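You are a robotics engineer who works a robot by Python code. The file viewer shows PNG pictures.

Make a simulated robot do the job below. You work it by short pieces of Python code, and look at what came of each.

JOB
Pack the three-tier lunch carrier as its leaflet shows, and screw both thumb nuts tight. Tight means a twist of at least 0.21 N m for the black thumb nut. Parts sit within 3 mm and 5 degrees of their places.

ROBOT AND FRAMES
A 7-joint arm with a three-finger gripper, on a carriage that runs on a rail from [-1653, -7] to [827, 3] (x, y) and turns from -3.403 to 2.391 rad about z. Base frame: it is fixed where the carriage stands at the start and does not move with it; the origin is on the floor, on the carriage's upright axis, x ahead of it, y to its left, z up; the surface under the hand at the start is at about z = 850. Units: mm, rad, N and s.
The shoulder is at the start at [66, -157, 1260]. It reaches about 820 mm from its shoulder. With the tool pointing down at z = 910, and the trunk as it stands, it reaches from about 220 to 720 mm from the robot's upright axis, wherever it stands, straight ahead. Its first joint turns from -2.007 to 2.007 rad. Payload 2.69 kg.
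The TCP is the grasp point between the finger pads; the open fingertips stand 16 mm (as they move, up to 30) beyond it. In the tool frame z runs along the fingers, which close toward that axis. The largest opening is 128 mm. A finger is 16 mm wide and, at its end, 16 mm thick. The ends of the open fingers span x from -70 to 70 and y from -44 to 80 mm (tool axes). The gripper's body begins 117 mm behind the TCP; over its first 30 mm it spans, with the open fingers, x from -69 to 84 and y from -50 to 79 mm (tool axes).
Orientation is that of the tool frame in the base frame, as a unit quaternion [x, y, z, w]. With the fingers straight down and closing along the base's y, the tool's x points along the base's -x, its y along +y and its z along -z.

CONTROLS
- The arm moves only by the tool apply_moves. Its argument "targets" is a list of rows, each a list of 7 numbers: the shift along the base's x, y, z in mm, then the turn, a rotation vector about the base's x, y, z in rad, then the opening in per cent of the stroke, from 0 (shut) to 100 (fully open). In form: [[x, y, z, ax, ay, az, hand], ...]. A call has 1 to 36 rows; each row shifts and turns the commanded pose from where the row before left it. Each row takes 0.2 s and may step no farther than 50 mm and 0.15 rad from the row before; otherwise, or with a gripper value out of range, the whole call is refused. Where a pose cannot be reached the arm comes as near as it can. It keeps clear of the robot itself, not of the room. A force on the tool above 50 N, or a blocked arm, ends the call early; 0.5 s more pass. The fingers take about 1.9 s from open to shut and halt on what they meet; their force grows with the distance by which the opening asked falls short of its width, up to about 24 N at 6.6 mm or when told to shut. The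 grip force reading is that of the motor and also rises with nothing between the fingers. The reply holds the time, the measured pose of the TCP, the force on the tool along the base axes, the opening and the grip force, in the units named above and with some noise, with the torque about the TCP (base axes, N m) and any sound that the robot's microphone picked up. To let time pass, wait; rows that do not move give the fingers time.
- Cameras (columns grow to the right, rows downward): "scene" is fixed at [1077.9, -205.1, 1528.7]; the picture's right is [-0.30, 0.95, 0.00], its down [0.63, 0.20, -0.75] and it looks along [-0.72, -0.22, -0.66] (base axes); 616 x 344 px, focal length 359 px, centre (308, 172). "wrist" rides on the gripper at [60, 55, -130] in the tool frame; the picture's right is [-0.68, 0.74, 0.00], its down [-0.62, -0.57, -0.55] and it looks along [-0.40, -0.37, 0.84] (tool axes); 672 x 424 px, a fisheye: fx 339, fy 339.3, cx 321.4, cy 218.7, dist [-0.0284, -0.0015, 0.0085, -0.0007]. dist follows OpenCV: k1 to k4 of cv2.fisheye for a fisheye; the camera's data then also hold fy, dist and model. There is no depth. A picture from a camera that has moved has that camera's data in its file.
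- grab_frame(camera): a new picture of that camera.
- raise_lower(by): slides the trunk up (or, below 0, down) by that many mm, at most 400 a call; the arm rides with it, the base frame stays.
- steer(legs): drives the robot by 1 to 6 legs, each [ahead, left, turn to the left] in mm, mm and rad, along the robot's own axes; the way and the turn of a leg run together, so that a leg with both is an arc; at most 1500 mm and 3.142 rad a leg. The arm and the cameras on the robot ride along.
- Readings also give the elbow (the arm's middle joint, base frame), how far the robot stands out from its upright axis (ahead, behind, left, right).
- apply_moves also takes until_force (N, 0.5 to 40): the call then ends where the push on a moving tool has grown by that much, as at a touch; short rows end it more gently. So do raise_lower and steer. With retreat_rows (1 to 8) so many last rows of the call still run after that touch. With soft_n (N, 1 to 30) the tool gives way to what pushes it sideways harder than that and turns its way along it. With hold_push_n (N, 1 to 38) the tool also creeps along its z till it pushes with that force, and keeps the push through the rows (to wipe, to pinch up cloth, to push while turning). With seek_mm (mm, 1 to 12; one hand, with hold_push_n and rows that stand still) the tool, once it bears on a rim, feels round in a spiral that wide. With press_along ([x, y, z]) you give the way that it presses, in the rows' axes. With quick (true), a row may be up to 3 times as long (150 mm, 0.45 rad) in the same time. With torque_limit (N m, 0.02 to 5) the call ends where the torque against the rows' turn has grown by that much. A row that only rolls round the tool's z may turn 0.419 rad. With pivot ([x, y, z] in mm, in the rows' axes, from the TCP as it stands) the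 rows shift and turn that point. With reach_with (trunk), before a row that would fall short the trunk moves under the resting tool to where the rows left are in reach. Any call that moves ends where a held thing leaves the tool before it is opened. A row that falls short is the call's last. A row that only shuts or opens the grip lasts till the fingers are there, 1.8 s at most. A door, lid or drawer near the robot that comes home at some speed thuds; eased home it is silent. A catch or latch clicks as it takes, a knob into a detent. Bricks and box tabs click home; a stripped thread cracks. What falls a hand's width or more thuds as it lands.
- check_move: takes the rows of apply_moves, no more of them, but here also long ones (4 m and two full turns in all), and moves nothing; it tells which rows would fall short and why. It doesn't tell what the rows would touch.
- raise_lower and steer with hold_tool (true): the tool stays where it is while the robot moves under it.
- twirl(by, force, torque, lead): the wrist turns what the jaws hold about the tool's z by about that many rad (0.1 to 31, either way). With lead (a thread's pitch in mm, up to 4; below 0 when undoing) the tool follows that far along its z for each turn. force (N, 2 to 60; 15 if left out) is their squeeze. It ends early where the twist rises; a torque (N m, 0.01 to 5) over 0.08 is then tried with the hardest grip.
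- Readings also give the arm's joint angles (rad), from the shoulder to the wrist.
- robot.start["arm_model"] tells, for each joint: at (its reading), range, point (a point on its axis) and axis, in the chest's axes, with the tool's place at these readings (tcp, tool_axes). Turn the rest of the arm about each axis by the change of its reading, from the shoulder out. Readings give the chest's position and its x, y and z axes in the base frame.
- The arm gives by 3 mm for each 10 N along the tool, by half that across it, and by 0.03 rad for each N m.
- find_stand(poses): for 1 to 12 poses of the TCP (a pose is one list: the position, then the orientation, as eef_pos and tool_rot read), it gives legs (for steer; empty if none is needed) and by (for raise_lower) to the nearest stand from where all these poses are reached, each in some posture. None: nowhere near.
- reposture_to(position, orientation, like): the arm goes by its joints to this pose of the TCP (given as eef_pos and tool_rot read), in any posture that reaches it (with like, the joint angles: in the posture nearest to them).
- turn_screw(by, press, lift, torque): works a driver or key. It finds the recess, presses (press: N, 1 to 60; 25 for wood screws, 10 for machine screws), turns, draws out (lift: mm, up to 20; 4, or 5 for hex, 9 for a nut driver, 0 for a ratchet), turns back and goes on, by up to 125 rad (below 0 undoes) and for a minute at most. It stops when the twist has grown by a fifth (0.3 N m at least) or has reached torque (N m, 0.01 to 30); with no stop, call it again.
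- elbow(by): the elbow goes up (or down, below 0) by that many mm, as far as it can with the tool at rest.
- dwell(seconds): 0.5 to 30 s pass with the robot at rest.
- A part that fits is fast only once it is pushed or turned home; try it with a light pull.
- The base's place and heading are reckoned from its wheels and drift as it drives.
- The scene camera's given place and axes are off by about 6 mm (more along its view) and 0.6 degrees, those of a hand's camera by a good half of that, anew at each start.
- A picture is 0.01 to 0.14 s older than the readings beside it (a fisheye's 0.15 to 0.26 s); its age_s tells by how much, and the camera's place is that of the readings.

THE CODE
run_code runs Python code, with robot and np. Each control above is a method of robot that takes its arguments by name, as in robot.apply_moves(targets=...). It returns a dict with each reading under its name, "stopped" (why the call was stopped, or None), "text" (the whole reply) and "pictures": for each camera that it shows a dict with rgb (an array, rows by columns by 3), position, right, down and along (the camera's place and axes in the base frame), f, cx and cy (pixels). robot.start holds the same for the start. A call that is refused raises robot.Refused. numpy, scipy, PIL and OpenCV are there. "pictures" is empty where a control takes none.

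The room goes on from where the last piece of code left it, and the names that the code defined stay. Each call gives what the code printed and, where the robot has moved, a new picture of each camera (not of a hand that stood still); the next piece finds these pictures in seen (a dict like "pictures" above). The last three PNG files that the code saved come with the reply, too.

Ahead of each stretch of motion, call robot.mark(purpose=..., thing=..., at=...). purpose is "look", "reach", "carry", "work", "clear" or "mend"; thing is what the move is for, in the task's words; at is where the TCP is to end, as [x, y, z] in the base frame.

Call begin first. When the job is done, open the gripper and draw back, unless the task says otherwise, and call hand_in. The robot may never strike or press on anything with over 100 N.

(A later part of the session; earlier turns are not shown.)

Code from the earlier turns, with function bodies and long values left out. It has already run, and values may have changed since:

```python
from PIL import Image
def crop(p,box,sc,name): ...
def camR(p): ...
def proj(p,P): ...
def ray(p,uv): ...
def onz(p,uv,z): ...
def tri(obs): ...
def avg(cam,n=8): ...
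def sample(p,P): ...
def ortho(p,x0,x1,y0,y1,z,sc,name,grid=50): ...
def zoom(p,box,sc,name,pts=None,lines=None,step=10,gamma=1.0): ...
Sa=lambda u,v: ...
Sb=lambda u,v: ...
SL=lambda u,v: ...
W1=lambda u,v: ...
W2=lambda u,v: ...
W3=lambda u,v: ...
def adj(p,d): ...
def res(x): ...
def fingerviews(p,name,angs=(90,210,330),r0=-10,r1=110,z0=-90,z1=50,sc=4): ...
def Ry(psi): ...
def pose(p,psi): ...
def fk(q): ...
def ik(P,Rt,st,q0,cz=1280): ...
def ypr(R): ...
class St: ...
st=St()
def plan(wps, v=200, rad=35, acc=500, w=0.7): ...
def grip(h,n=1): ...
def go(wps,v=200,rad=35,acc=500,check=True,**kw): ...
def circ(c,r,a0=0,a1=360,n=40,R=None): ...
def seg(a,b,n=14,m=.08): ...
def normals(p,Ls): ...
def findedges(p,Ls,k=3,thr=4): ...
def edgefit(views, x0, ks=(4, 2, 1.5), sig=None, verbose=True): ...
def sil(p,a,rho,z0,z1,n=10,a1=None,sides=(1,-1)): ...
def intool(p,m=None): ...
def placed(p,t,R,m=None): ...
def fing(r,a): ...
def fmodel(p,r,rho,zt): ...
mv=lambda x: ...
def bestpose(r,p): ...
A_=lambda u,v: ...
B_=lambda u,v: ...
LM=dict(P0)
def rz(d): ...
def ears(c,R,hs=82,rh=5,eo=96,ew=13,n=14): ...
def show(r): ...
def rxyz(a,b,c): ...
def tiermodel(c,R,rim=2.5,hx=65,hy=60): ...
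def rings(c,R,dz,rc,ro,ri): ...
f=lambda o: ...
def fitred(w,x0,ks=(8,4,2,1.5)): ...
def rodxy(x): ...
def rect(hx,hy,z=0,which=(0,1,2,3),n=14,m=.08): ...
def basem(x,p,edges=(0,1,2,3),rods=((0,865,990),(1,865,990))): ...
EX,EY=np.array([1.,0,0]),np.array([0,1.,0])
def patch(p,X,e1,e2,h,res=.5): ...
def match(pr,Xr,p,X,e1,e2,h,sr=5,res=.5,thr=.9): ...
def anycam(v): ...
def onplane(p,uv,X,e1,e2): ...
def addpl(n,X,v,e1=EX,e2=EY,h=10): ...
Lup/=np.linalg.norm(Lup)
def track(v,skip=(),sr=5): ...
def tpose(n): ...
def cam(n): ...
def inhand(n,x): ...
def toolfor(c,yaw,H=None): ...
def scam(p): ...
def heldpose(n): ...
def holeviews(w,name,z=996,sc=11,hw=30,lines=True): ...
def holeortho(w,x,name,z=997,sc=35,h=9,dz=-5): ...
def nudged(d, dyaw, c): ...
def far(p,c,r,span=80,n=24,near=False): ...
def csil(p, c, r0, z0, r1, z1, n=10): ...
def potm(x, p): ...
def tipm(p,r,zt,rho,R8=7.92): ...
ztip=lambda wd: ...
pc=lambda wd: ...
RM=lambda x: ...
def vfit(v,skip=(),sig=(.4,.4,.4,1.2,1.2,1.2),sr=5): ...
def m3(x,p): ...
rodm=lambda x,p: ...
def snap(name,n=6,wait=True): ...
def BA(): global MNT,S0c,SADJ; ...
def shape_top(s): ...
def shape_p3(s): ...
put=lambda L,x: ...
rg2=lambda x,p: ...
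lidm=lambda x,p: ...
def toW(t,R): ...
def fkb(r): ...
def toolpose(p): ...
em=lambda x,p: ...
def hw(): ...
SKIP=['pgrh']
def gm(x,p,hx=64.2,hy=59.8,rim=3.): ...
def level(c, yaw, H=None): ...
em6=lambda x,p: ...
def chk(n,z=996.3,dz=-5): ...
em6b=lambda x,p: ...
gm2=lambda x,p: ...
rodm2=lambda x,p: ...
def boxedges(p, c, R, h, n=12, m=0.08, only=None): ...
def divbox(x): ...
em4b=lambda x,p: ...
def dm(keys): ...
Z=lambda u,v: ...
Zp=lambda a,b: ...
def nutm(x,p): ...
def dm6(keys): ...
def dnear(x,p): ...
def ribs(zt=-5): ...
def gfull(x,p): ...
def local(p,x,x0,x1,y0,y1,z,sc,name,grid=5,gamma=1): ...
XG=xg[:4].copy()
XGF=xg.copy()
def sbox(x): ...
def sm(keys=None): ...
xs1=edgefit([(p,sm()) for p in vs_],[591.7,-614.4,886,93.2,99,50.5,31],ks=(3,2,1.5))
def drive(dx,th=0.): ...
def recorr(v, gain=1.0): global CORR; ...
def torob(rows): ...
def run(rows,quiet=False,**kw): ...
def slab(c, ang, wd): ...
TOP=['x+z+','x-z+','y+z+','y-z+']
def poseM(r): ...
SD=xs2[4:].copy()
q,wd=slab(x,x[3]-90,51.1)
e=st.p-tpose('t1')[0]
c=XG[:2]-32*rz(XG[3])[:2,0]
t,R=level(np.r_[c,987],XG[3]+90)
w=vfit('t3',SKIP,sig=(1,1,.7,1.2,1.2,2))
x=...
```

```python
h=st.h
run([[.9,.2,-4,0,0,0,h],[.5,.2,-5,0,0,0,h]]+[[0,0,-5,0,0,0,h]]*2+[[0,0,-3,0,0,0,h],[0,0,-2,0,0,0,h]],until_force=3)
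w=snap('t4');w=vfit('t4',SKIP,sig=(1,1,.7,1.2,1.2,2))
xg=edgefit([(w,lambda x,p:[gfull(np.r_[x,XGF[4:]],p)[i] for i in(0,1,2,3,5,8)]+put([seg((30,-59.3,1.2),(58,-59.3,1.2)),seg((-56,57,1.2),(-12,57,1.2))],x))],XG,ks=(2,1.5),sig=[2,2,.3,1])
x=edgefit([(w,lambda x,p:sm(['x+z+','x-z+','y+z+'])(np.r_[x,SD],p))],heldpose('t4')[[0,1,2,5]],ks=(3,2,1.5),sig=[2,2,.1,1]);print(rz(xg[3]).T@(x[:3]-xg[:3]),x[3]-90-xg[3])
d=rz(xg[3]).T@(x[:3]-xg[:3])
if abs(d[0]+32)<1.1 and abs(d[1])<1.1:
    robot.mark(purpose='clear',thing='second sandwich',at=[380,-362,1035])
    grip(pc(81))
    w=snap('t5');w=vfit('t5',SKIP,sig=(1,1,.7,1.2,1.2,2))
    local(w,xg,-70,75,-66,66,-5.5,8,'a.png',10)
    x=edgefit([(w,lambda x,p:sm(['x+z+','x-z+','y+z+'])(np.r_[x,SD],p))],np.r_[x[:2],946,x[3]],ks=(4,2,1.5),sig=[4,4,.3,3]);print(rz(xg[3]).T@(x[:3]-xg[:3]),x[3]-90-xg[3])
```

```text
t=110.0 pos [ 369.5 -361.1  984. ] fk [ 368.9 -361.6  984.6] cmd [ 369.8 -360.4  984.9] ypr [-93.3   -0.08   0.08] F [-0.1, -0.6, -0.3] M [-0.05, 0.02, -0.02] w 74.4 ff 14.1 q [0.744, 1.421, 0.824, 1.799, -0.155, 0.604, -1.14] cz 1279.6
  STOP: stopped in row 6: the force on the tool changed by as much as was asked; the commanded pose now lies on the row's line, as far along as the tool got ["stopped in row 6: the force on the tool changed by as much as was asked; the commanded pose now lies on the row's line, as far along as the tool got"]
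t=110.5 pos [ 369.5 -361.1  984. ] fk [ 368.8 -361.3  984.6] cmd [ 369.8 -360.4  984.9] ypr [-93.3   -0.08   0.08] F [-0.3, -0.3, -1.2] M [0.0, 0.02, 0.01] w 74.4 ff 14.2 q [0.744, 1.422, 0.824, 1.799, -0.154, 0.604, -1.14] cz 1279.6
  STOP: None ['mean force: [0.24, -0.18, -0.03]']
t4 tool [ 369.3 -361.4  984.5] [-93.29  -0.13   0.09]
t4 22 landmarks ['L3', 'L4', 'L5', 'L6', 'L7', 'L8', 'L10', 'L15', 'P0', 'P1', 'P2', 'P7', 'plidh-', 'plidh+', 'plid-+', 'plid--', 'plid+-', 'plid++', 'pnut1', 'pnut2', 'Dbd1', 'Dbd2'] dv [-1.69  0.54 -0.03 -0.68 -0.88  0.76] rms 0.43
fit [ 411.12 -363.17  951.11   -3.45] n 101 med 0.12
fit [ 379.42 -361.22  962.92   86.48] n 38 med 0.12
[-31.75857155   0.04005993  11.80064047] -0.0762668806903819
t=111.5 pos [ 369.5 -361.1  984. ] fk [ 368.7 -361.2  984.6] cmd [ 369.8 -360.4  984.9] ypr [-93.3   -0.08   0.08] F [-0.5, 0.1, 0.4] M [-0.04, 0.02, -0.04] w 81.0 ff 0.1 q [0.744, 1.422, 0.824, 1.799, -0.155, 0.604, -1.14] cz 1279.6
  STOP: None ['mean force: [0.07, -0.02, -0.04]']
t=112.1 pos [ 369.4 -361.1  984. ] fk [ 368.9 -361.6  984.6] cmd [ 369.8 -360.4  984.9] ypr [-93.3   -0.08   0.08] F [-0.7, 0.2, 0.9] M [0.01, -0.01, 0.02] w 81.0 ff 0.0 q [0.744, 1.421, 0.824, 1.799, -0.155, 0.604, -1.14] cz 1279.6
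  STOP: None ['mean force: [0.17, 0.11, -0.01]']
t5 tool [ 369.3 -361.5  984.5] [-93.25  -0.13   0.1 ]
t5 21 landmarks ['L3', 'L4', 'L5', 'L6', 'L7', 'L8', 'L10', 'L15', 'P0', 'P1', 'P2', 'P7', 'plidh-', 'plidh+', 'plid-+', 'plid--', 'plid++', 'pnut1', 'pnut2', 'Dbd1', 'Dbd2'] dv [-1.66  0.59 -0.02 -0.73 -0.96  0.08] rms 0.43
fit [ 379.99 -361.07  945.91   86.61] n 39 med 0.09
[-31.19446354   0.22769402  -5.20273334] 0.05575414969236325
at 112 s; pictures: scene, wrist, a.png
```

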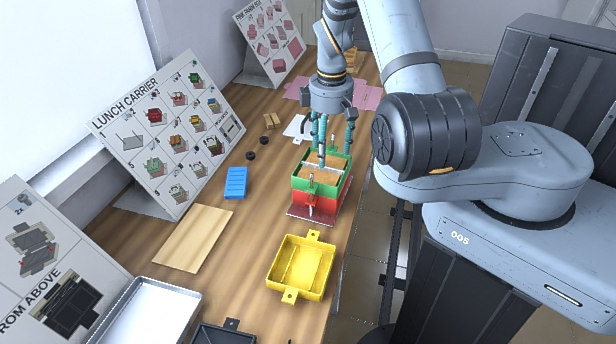

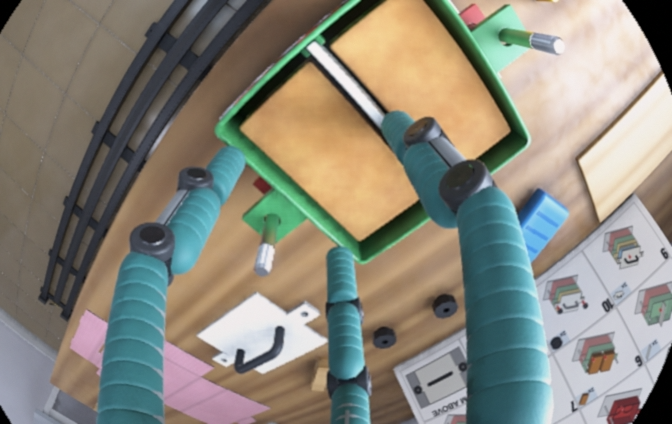

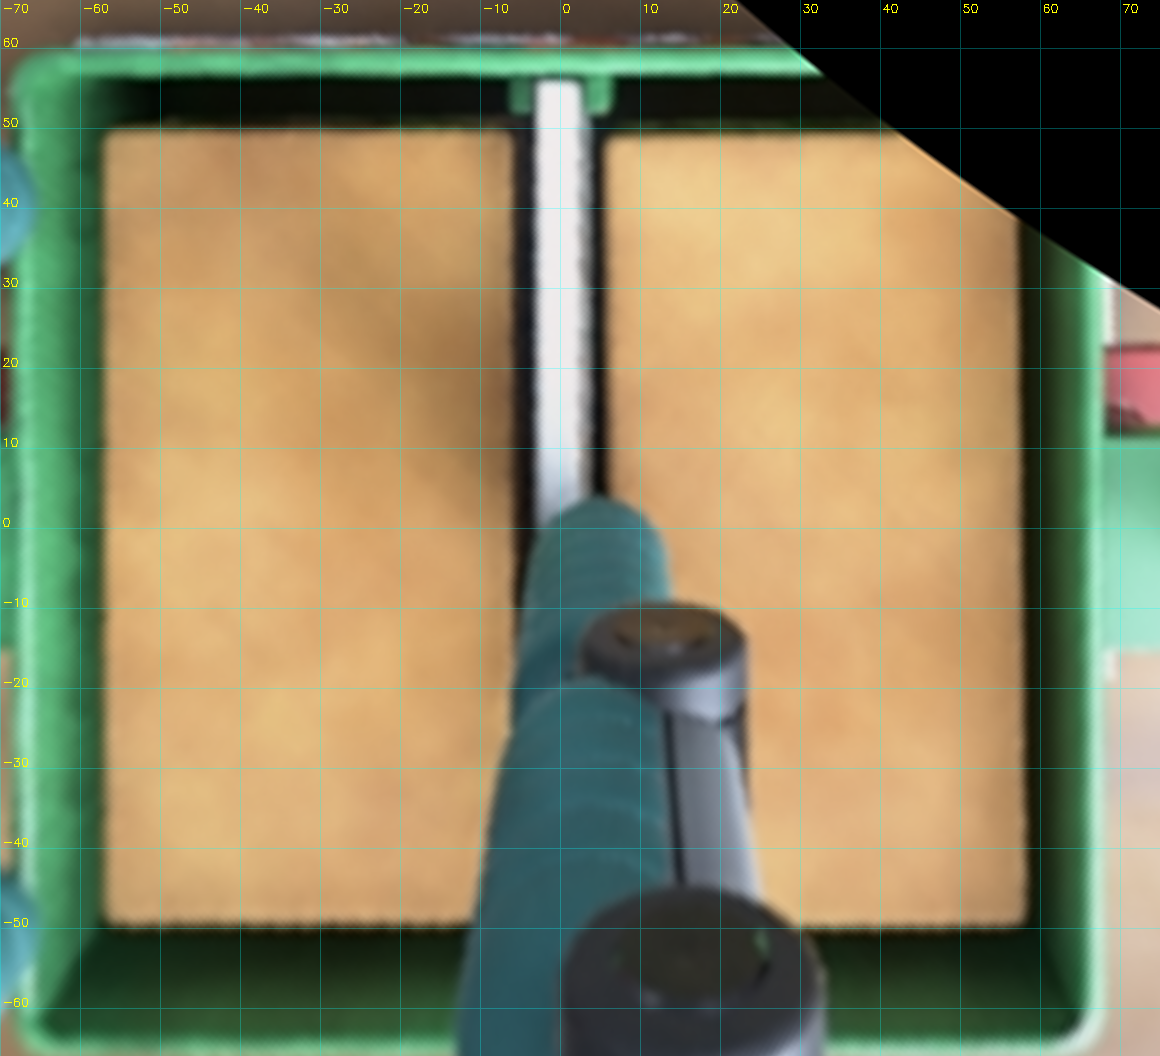

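```python
recorr('t5',.5)
xy_=edgefit([(cam(n),em) for n in('s3','d3','q6')],[647,-342,874,-.3],ks=(3,2,1.5))
q=xy_[:2]+rz(xy_[3])[:2,:2]@[0,-55.8]
robot.mark(purpose='reach',thing='yellow tier',at=[q[0],q[1],887.5])
go([((376,-362,1040),),((500,-400,1038),-75,45),((q[0]-15,q[1],1000),-61,29),((q[0],q[1],925),xy_[3]-60)],v=180,rad=30)
w=snap('y1');SKIP=['pgrh'];w=vfit('y1',SKIP,sig=(1,1,.7,1.2,1.2,2))
xy1=edgefit([(w,em)],xy_);print(tpose('y1')[0],ypr(tpose('y1')[1]))
local(w,xy1,-100,100,-66,66,-17,7,'a.png',10)
```

```text
CORR [-0.14  0.69  0.75  0.03]
fit [ 647.48 -342.32  874.55   -0.52] n 428 med 0.29
t=115.1 pos [ 646.7 -397.9  925.2] fk [ 647.3 -399.   924.1] cmd [ 647.  -398.1  925. ] ypr [-60.64   0.3    0.17] F [-0.1, 0.3, -0.6] M [-0.04, 0.01, 0.03] w 38.3 ff 0.0 q [0.145, 1.372, 0.902, 2.112, -0.077, 0.147, -0.902] cz 1279.6
t=115.6 pos [ 646.7 -397.9  925.5] fk [ 647.7 -398.4  924.3] cmd [ 647.  -398.1  925. ] ypr [-60.64   0.3    0.17] F [0.4, 0.4, 0.3] M [0.02, 0.0, -0.03] w 38.3 ff 0.0 q [0.145, 1.372, 0.901, 2.114, -0.073, 0.147, -0.906] cz 1279.6
  STOP: None ['mean force: [-0.49, 0.21, 0.0]']
y1 tool [ 647.2 -398.1  924.7] [-60.7    0.27   0.11]
y1 7 landmarks ['L15', 'P2', 'P4', 'plid+-', 'pnut2', 'Dbd1', 'pyeh+'] dv [-0.2  -0.5   0.62 -0.55 -0.02 -0.22] rms 0.18
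fit [ 647.61 -342.19  874.31   -0.34] n 144 med 0.11
[ 647.00252596 -398.6233941   925.2931893 ] [-60.71   0.27   0.08]
at 116 s; pictures: scene, wrist, a.png
```

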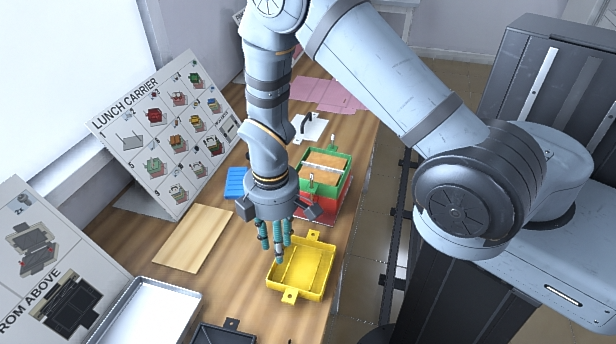

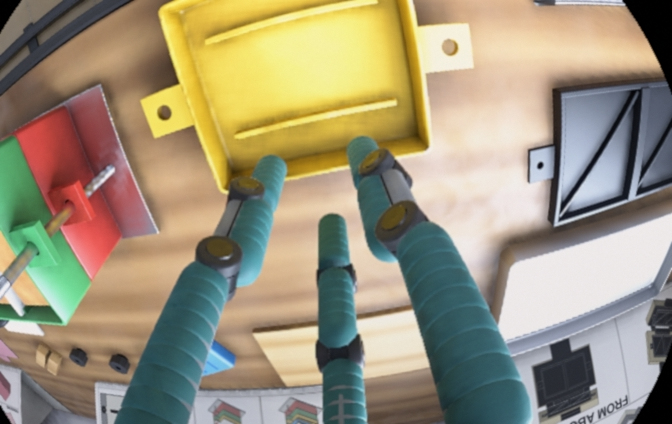

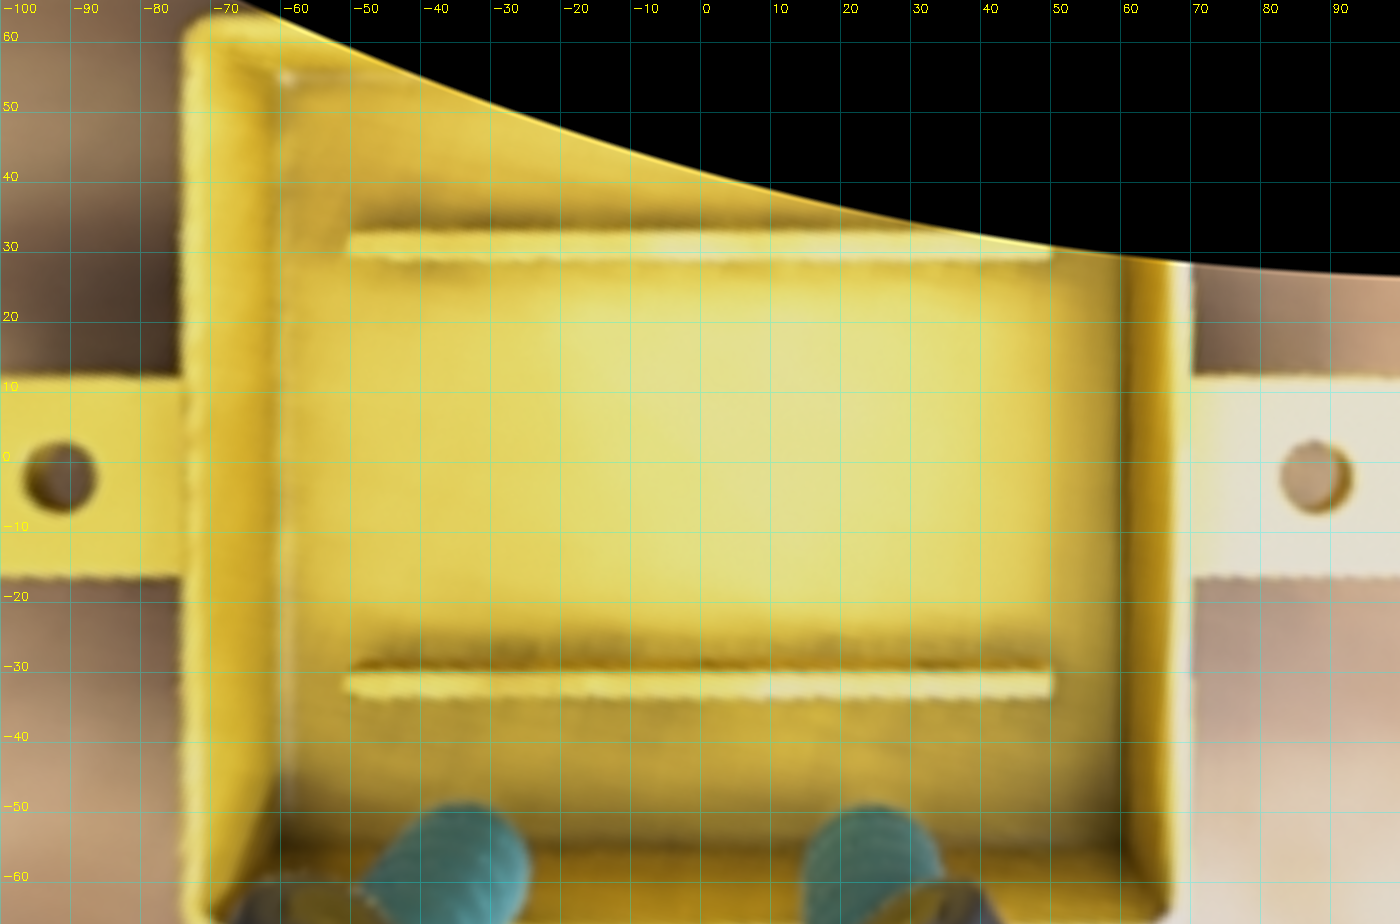

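```python
go([((647.3,-397.5,910),-60.3,24),((647.3,-397.5,888.5),)],v=70)
grip(0)
robot.mark(purpose='carry',thing='yellow tier',at=[409,-418.5,994])
go([((647.3,-397.5,940),),((640,-399,1010),-60.5)],v=150,rad=30)
w=snap('y2');SKIP=['pgrh','pyeh'];w=vfit('y2',SKIP,sig=(1,1,.7,1.2,1.2,2))
t,R=tpose('y2')
x=edgefit([(w,em6)],np.r_[t+[0.5,56,-15],0,0,-.5],ks=(5,3,2,1.5),sig=[3,3,3,.3,1,1]);HELD=inhand('y2',x);print(HELD[0])
zoom(w,(80,0,540,280),3.1,'a.png',lines=gm(x,w))
```

```text
t=116.7 pos [ 646.1 -396.4  889.3] fk [ 647.5 -398.4  888.5] cmd [ 647.3 -397.5  888.5] ypr [-60.23   0.2    0.11] F [0.6, 0.0, 0.0] M [0.0, -0.05, -0.02] w 31.1 ff 0.0 q [0.133, 1.386, 1.026, 2.056, -0.093, 0.068, -0.859] cz 1279.6
t=117.7 pos [ 645.9 -396.5  889.3] fk [ 647.7 -398.2  888.5] cmd [ 647.3 -397.5  888.5] ypr [-60.23   0.16  -0.04] F [-0.2, 0.1, 0.2] M [-0.03, -0.03, 0.03] w 8.3 ff 23.8 q [0.133, 1.386, 1.026, 2.058, -0.089, 0.065, -0.86] cz 1279.6
  STOP: None ['mean force: [0.16, 0.37, 0.09]']
t=119.4 pos [ 640.  -398.8 1010.2] fk [ 639.8 -398.2 1010. ] cmd [ 640. -399. 1010.] ypr [-60.23   0.16  -0.04] F [-0.4, 0.6, -1.4] M [-0.06, 0.0, -0.02] w 8.3 ff 23.8 q [0.154, 1.384, 0.627, 2.145, -0.119, 0.426, -1.033] cz 1282.0
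t=119.9 pos [ 639.2 -399.1 1009.9] fk [ 640.8 -397.8 1011. ] cmd [ 640. -399. 1010.] ypr [-60.23   0.31  -0.08] F [-0.2, 1.1, -2.0] M [-0.06, 0.0, -0.02] w 8.3 ff 24.1 q [0.152, 1.384, 0.623, 2.147, -0.119, 0.428, -1.031] cz 1282.0
  STOP: None ['mean force: [-0.22, -0.03, -1.17]']
y2 tool [ 639.9 -398.5 1010.4] [-60.24   0.27  -0.02]
y2 12 landmarks ['L5', 'L8', 'L15', 'L16', 'P2', 'P4', 'plidh+', 'plid--', 'plid+-', 'pnut1', 'pnut2', 'Dbd1'] dv [ 0.53 -0.59  0.68 -0.89 -0.65  0.55] rms 0.18
fit [ 641.72 -343.54  996.09   -0.11    0.07   -0.36] n 150 med 0.11
[47.5814952  28.76620041 14.94517036]
at 120 s; pictures: scene, wrist, a.png
```

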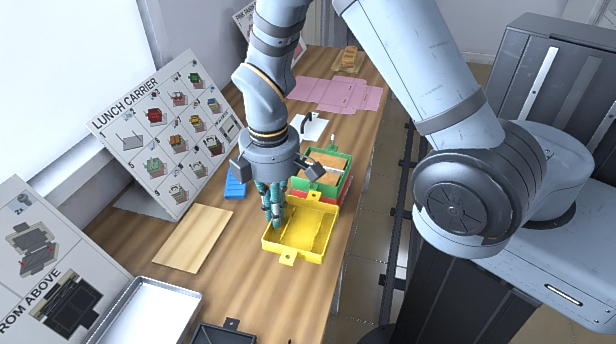

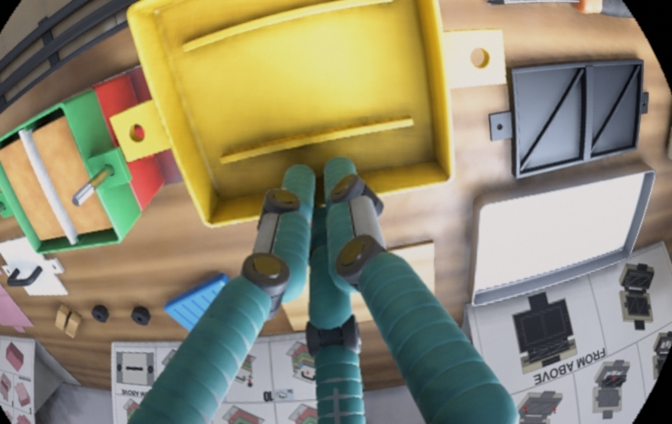

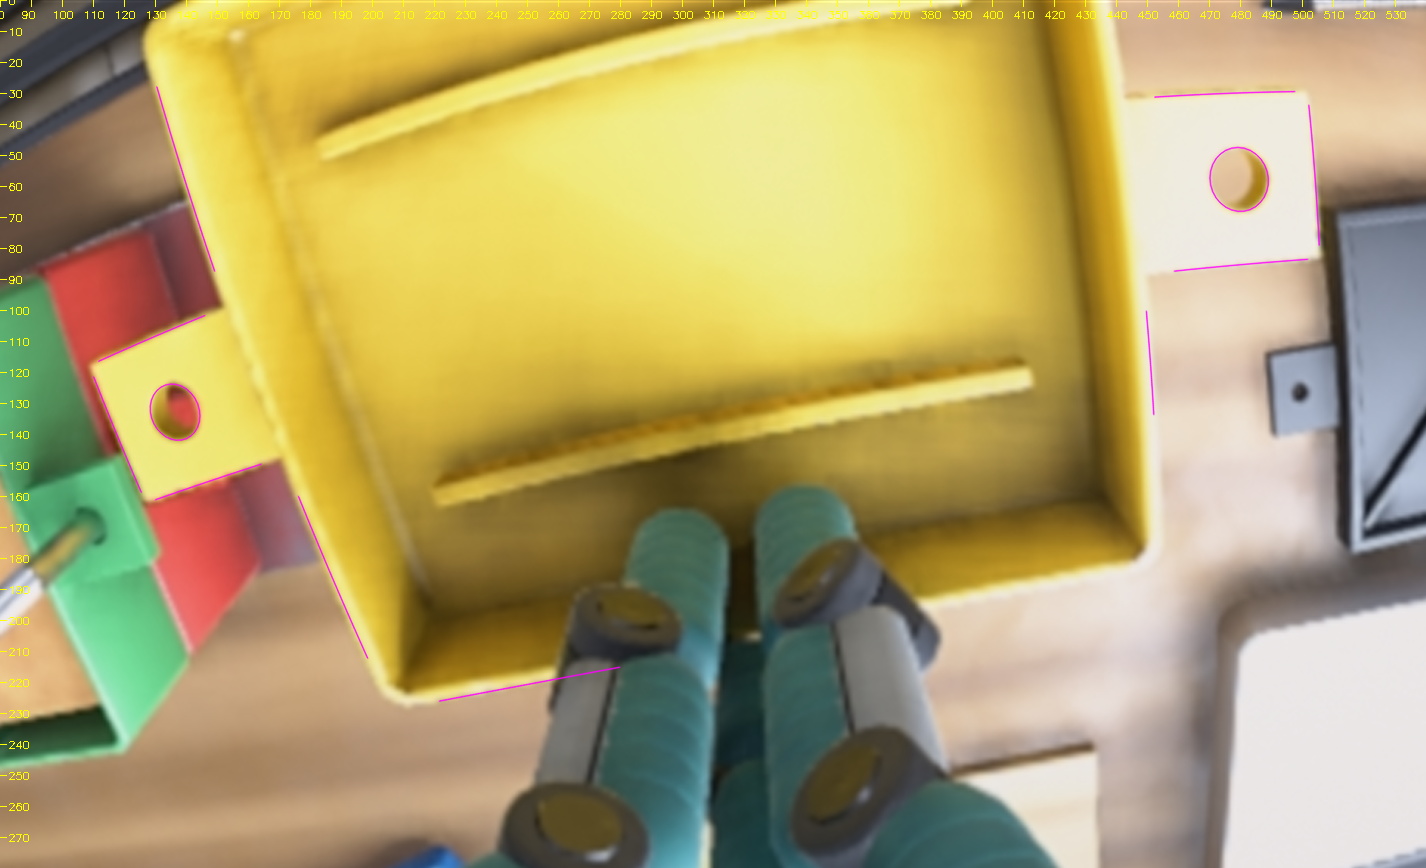

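```python
BC=np.array([412.3,-363.0]);BY=-3.35
t,R=level(np.r_[BC,1004.3],BY);t=t+[.5,-.2,0];print(t,ypr(R))
go([((625,-401,1050),-61),((t[0],t[1],1050),R),(t,R)],v=150,rad=25)
w,x=chk('y3')
```

```text
[ 408.57712501 -418.64060153 1019.24517036] [-63.2   0.   -0. ]
t=122.5 pos [ 407.5 -417.5 1020.3] fk [ 408.8 -416.9 1020.4] cmd [ 408.6 -418.6 1019.2] ypr [-63.16   0.38  -0.17] F [-0.4, -0.8, -0.5] M [-0.05, 0.02, -0.04] w 8.3 ff 23.9 q [0.696, 1.288, 0.749, 1.77, -0.188, 0.714, -1.513] cz 1282.0
t=123.0 pos [ 407.4 -417.6 1020.4] fk [ 409.  -416.8 1020.3] cmd [ 408.6 -418.6 1019.2] ypr [-63.16   0.41  -0.02] F [0.5, -0.4, -1.6] M [-0.07, -0.03, 0.04] w 8.3 ff 24.2 q [0.696, 1.288, 0.749, 1.77, -0.188, 0.716, -1.513] cz 1282.0
  STOP: None ['mean force: [0.39, 0.06, -1.14]']
y3 tool [ 408.4 -417.4 1019.9] [-63.08   0.37  -0.07]
y3 19 landmarks ['L3', 'L5', 'L16', 'P0', 'P1', 'P2', 'P3', 'P4', 'P5', 'P6', 'plidh-', 'plidh+', 'plid-+', 'plid--', 'plid+-', 'plid++', 'Ktab', 'Dbd1', 'Dbd2'] dv [ 0.14 -1.26 -0.27 -0.7  -0.17  0.55] rms 0.14
fit [ 412.49 -363.26 1004.57   -0.14    0.06   -3.17] n 144 med 0.1
[ 330.61 -358.74  999.66]
[ 494.36 -367.81  999.49]
to go [-0.19  0.26] -0.18
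at 123 s; pictures: scene, wrist, a.png
```

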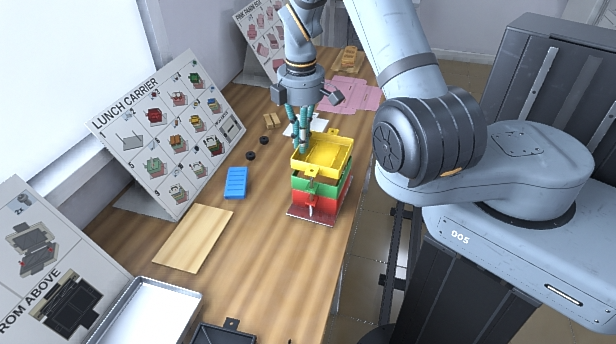

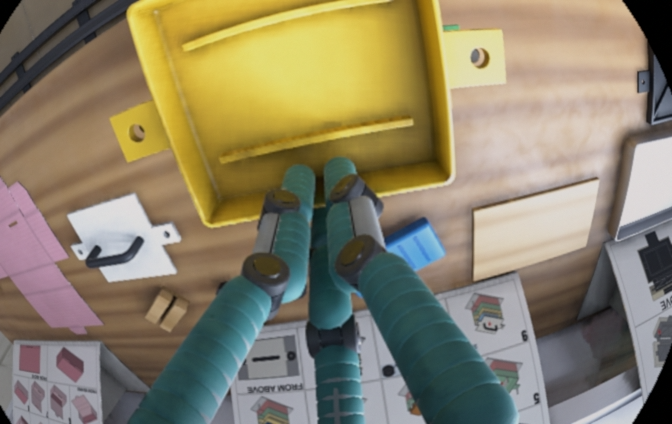

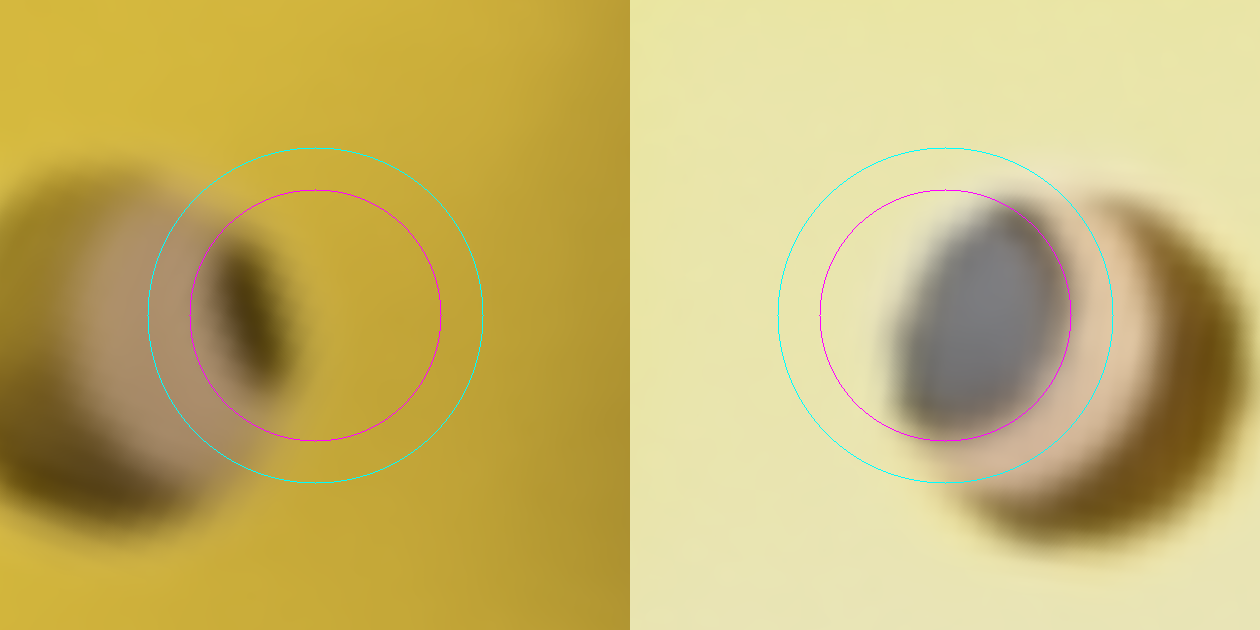

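```python
t,R=nudged((0,.45,-1),-.18,x[:3])
run(plan([(t,R)],v=30)+[[0,0,-2,0,0,0,0]]*2+[[0,0,-3.8,0,0,0,0]]*3,until_force=4)
w,x=chk('y4')
```

```text
t=124.6 pos [ 406.3 -417.8 1004.5] fk [ 407.3 -417.4 1003.8] cmd [ 408.4 -418.2 1002.8] ypr [-63.57  -0.1   -0.06] F [0.4, 1.0, -1.4] M [-0.06, -0.01, 0.03] w 8.3 ff 23.7 q [0.7, 1.288, 0.796, 1.759, -0.171, 0.679, -1.506] cz 1282.0
t=125.1 pos [ 406.4 -417.8 1004.6] fk [ 408.8 -417.2 1003.5] cmd [ 408.4 -418.2 1002.8] ypr [-63.57  -0.1   -0.06] F [-0.1, -0.7, -0.9] M [-0.08, 0.0, -0.04] w 8.3 ff 23.5 q [0.698, 1.288, 0.796, 1.761, -0.171, 0.679, -1.506] cz 1282.0
  STOP: None ['mean force: [-0.08, -0.19, -0.92]']
y4 tool [ 407.6 -417.8 1003.8] [-63.51  -0.13  -0.1 ]
y4 17 landmarks ['L3', 'L5', 'L16', 'P0', 'P1', 'P2', 'P3', 'P4', 'plidh-', 'plidh+', 'plid-+', 'plid--', 'plid+-', 'plid++', 'Ktab', 'Dbd1', 'Dbd2'] dv [ 0.12 -0.8  -0.63 -0.02 -0.33 -0.32] rms 0.14
fit [ 412.23 -363.1   988.18   -0.91   -0.52   -3.65] n 135 med 0.14
[ 330.44 -357.97  982.44]
[ 494.1  -368.4   983.93]
to go [0.07 0.1 ] 0.3
at 125 s; pictures: scene, wrist, a.png
```

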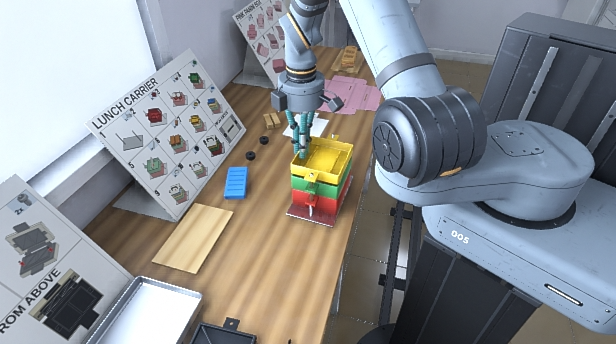

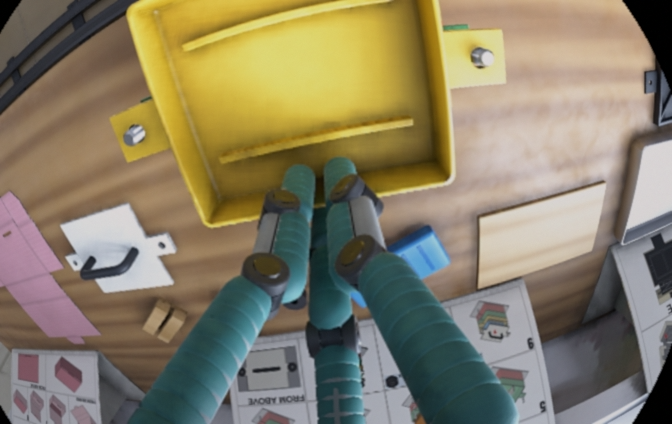

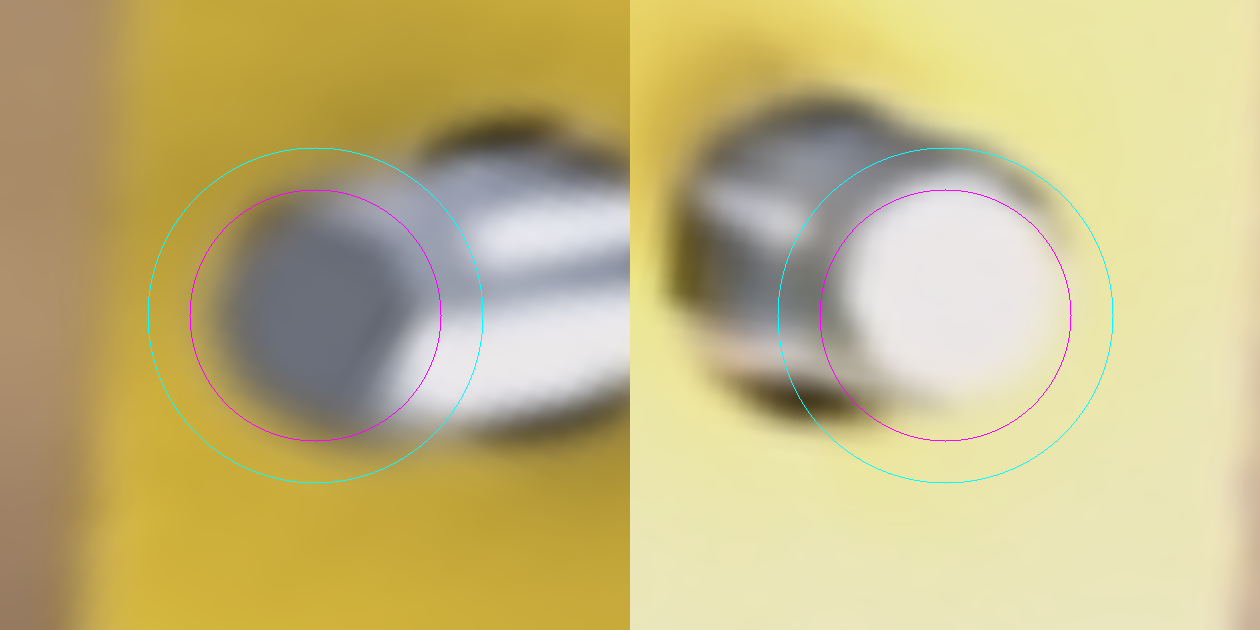

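```python
t,R=nudged((0,.45,-.5),.1,x[:3])
run(plan([(t,R)],v=30)+[[0,0,-1.5,0,0,0,0]]+[[0,0,-2.3,0,0,0,0]]*4,until_force=4)
w=snap('y5');w=vfit('y5',SKIP)
x=edgefit([(w,em6b)],heldpose('y5'),ks=(3,2,1.5),sig=[3,3,3,.3,1,1]);holeortho(w,x,'a.png',z=996.3)
S6=scam(avg('scene',8));zoom(S6,(280,130,360,225),11,'b.png')
```

```text
t=127.1 pos [ 406.  -417.1  995.7] fk [ 408.2 -416.5  994.9] cmd [ 408.5 -417.7  995.3] ypr [-63.57   0.1    0.06] F [0.5, 0.2, 0.6] M [-0.05, 0.08, -0.03] w 8.3 ff 24.3 q [0.695, 1.292, 0.819, 1.759, -0.168, 0.653, -1.496] cz 1281.9
  STOP: stopped in row 6: the force on the tool changed by as much as was asked; the commanded pose now lies on the row's line, as far along as the tool got ["stopped in row 6: the force on the tool changed by as much as was asked; the commanded pose now lies on the row's line, as far along as the tool got"]
t=127.6 pos [ 406.  -417.1  995.7] fk [ 408.2 -416.6  995. ] cmd [ 408.5 -417.7  995.3] ypr [-63.57   0.1    0.06] F [-0.6, 0.8, -0.6] M [-0.04, 0.08, 0.01] w 8.3 ff 23.6 q [0.695, 1.292, 0.819, 1.759, -0.168, 0.653, -1.496] cz 1282.0
  STOP: None ['mean force: [0.21, -0.07, 0.88]']
y5 tool [ 407.2 -417.3  995. ] [-63.49   0.08  -0.05]
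y5 19 landmarks ['L3', 'L5', 'L15', 'L16', 'P0', 'P1', 'P2', 'P3', 'P4', 'plidh-', 'plidh+', 'plid-+', 'plid--', 'plid+-', 'plid++', 'pnut2', 'Ktab', 'Dbd1', 'Dbd2'] dv [-0.02 -0.93 -0.22 -0.56 -0.78 -0.84] rms 0.15
fit [ 411.82 -362.84  979.92   -0.34   -0.04   -3.71] n 84 med 0.11
[ 329.99 -357.57  974.86]
[ 493.65 -368.18  974.99]
at 128 s; pictures: scene, wrist, a.png, b.png
```

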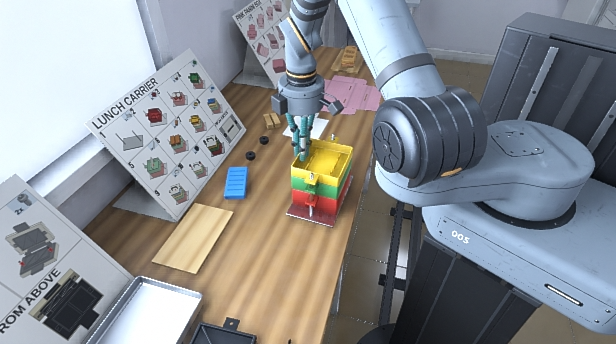

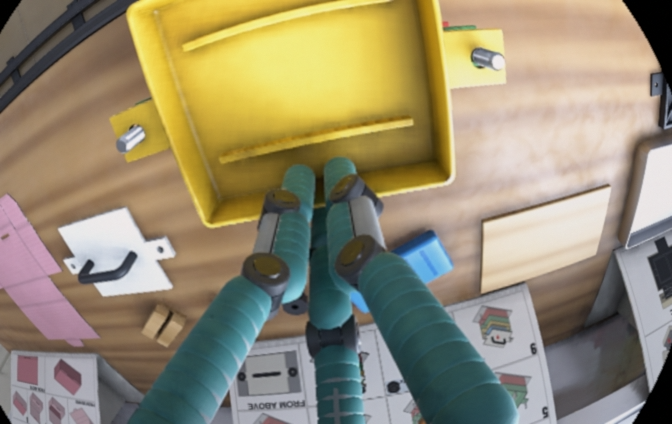

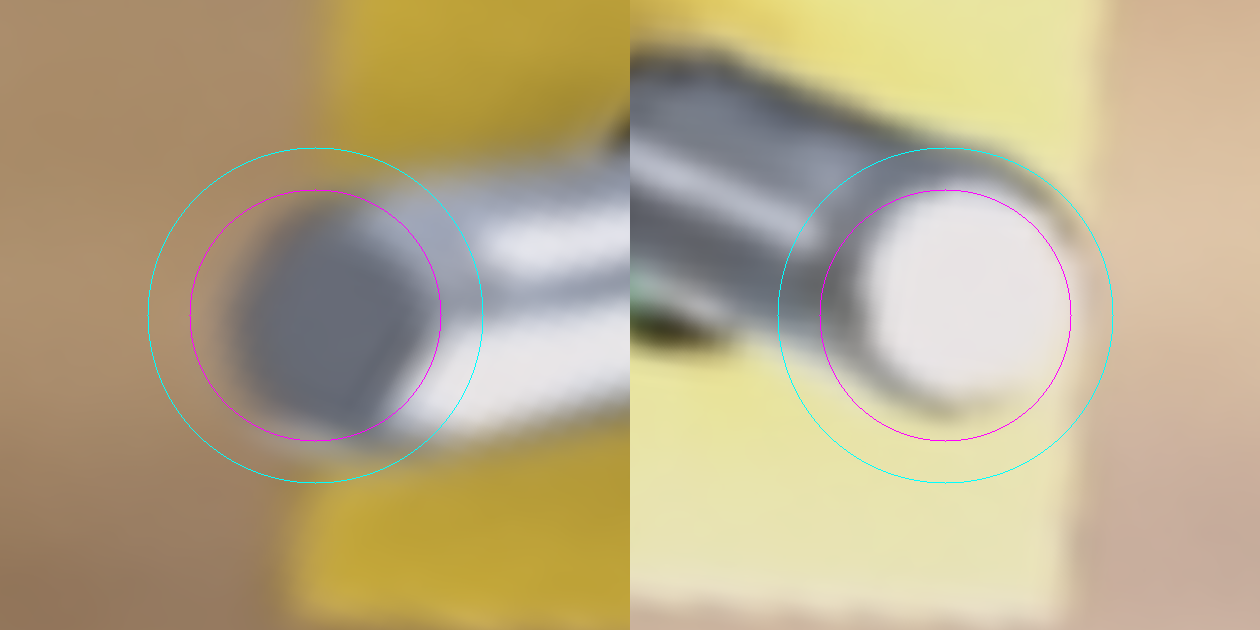

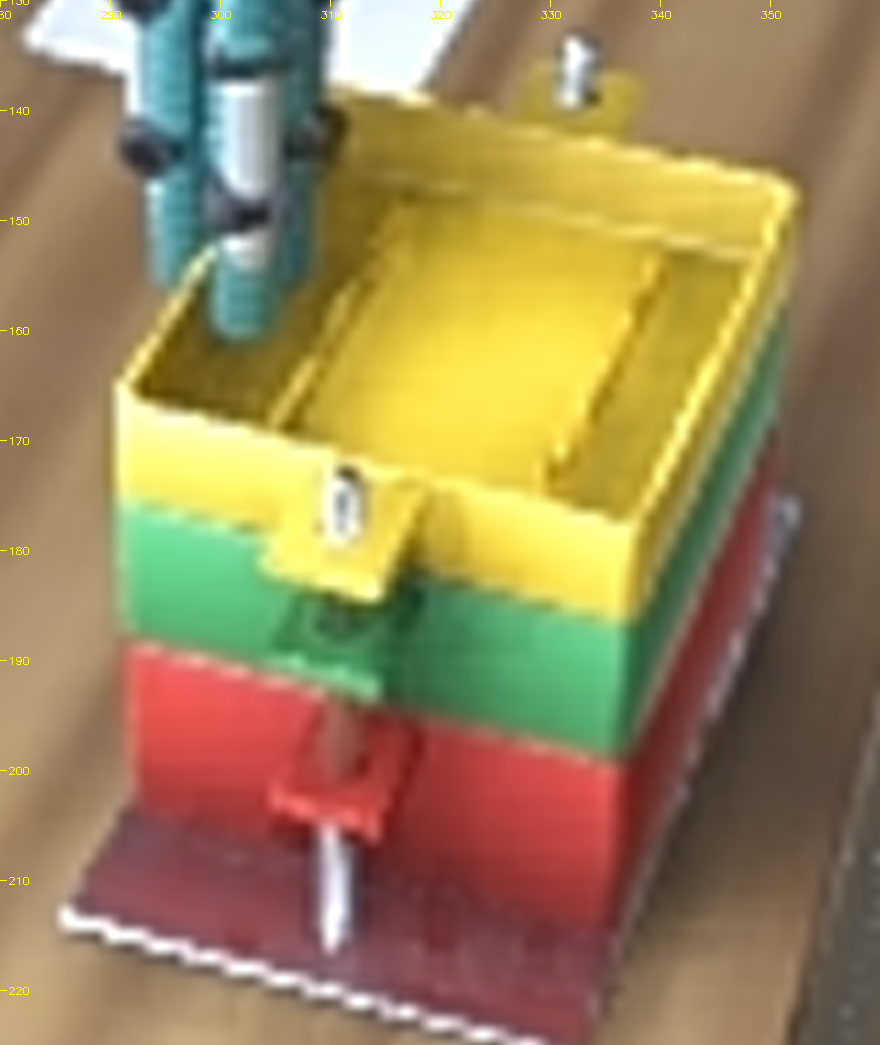

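```python
XY=np.r_[x[:3],x[5]]
def outline(x,p):
    c,R,h=sbox(x);o=R.T@(np.asarray(p['position'])-c);keys=[]
    for i,j in((0,1),(0,2),(1,2)):
        for si in(1,-1):
            for sj in(1,-1):
                if (o[i]*si>h[i])!=(o[j]*sj>h[j]): keys.append('xyz'[i]+'+-'[si<0]+'xyz'[j]+'+-'[sj<0])
    return keys
def rbox(x,p,keys,rho):
    # silhouette of a box with rounded edges
    c,R,h=sbox(x);out=[];o=np.asarray(p['position'])
    E=boxedges(p,c,R,h-rho,only=keys)
    for k,L in E.items():
        L=seg(L[0],L[-1],12 if 'z' in k else 3,0)
        d=L[-1]-L[0];d/=np.linalg.norm(d);n=np.cross(d,L[0]-o);n/=np.linalg.norm(n)
        e=np.zeros(3);e['xyz'.index(k[0])]=1 if k[1]=='+' else -1;e['xyz'.index(k[2])]=1 if k[3]=='+' else -1
        out.append(L+rho*n*np.sign(n@(R@e)))
    return out
xi=np.array([443,-604,867,20.5,118,55,17,3])
iv=[cam(n) for n in('d5','s3','p2','g1','r4','s0')]+[S6]
mk=lambda p:(lambda keys:(p,lambda x,p:rbox(x,p,keys,x[7])))(outline(xi,p))
xi=edgefit([mk(p) for p in iv],xi,ks=(5,3,2,1.5),sig=[5,5,5,5,5,5,3,2])
ims=[]
for p in iv[:6]:
    u,v=np.round(proj(p,xi[:3]-[0,0,8])).astype(int);ims.append(zoom(p,(u-80,v-80,u+80,v+80),3,None,lines=mk(p)[1](xi,p),step=20))
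Image.fromarray(np.vstack([np.hstack(ims[:3]),np.hstack(ims[3:])])).save('a.png')
O=LM['Lt-'];U,V_=np.meshgrid(np.arange(225,5,-1/6),np.arange(110,300,1/6));Image.fromarray(sample(cam('d1'),O+U[...,None]*EX-V_[...,None]*Lup)).save('b.png')
U,V_=np.meshgrid(np.arange(415,200,-1/6),np.arange(110,300,1/6));Image.fromarray(sample(cam('t2'),O+U[...,None]*EX-V_[...,None]*Lup)).save('c.png')
```

```text
fit [ 439.19 -599.83  866.58   19.75  116.33   54.1     5.68    3.98] n 381 med 0.14
at 128 s; pictures: a.png, b.png, c.png
```

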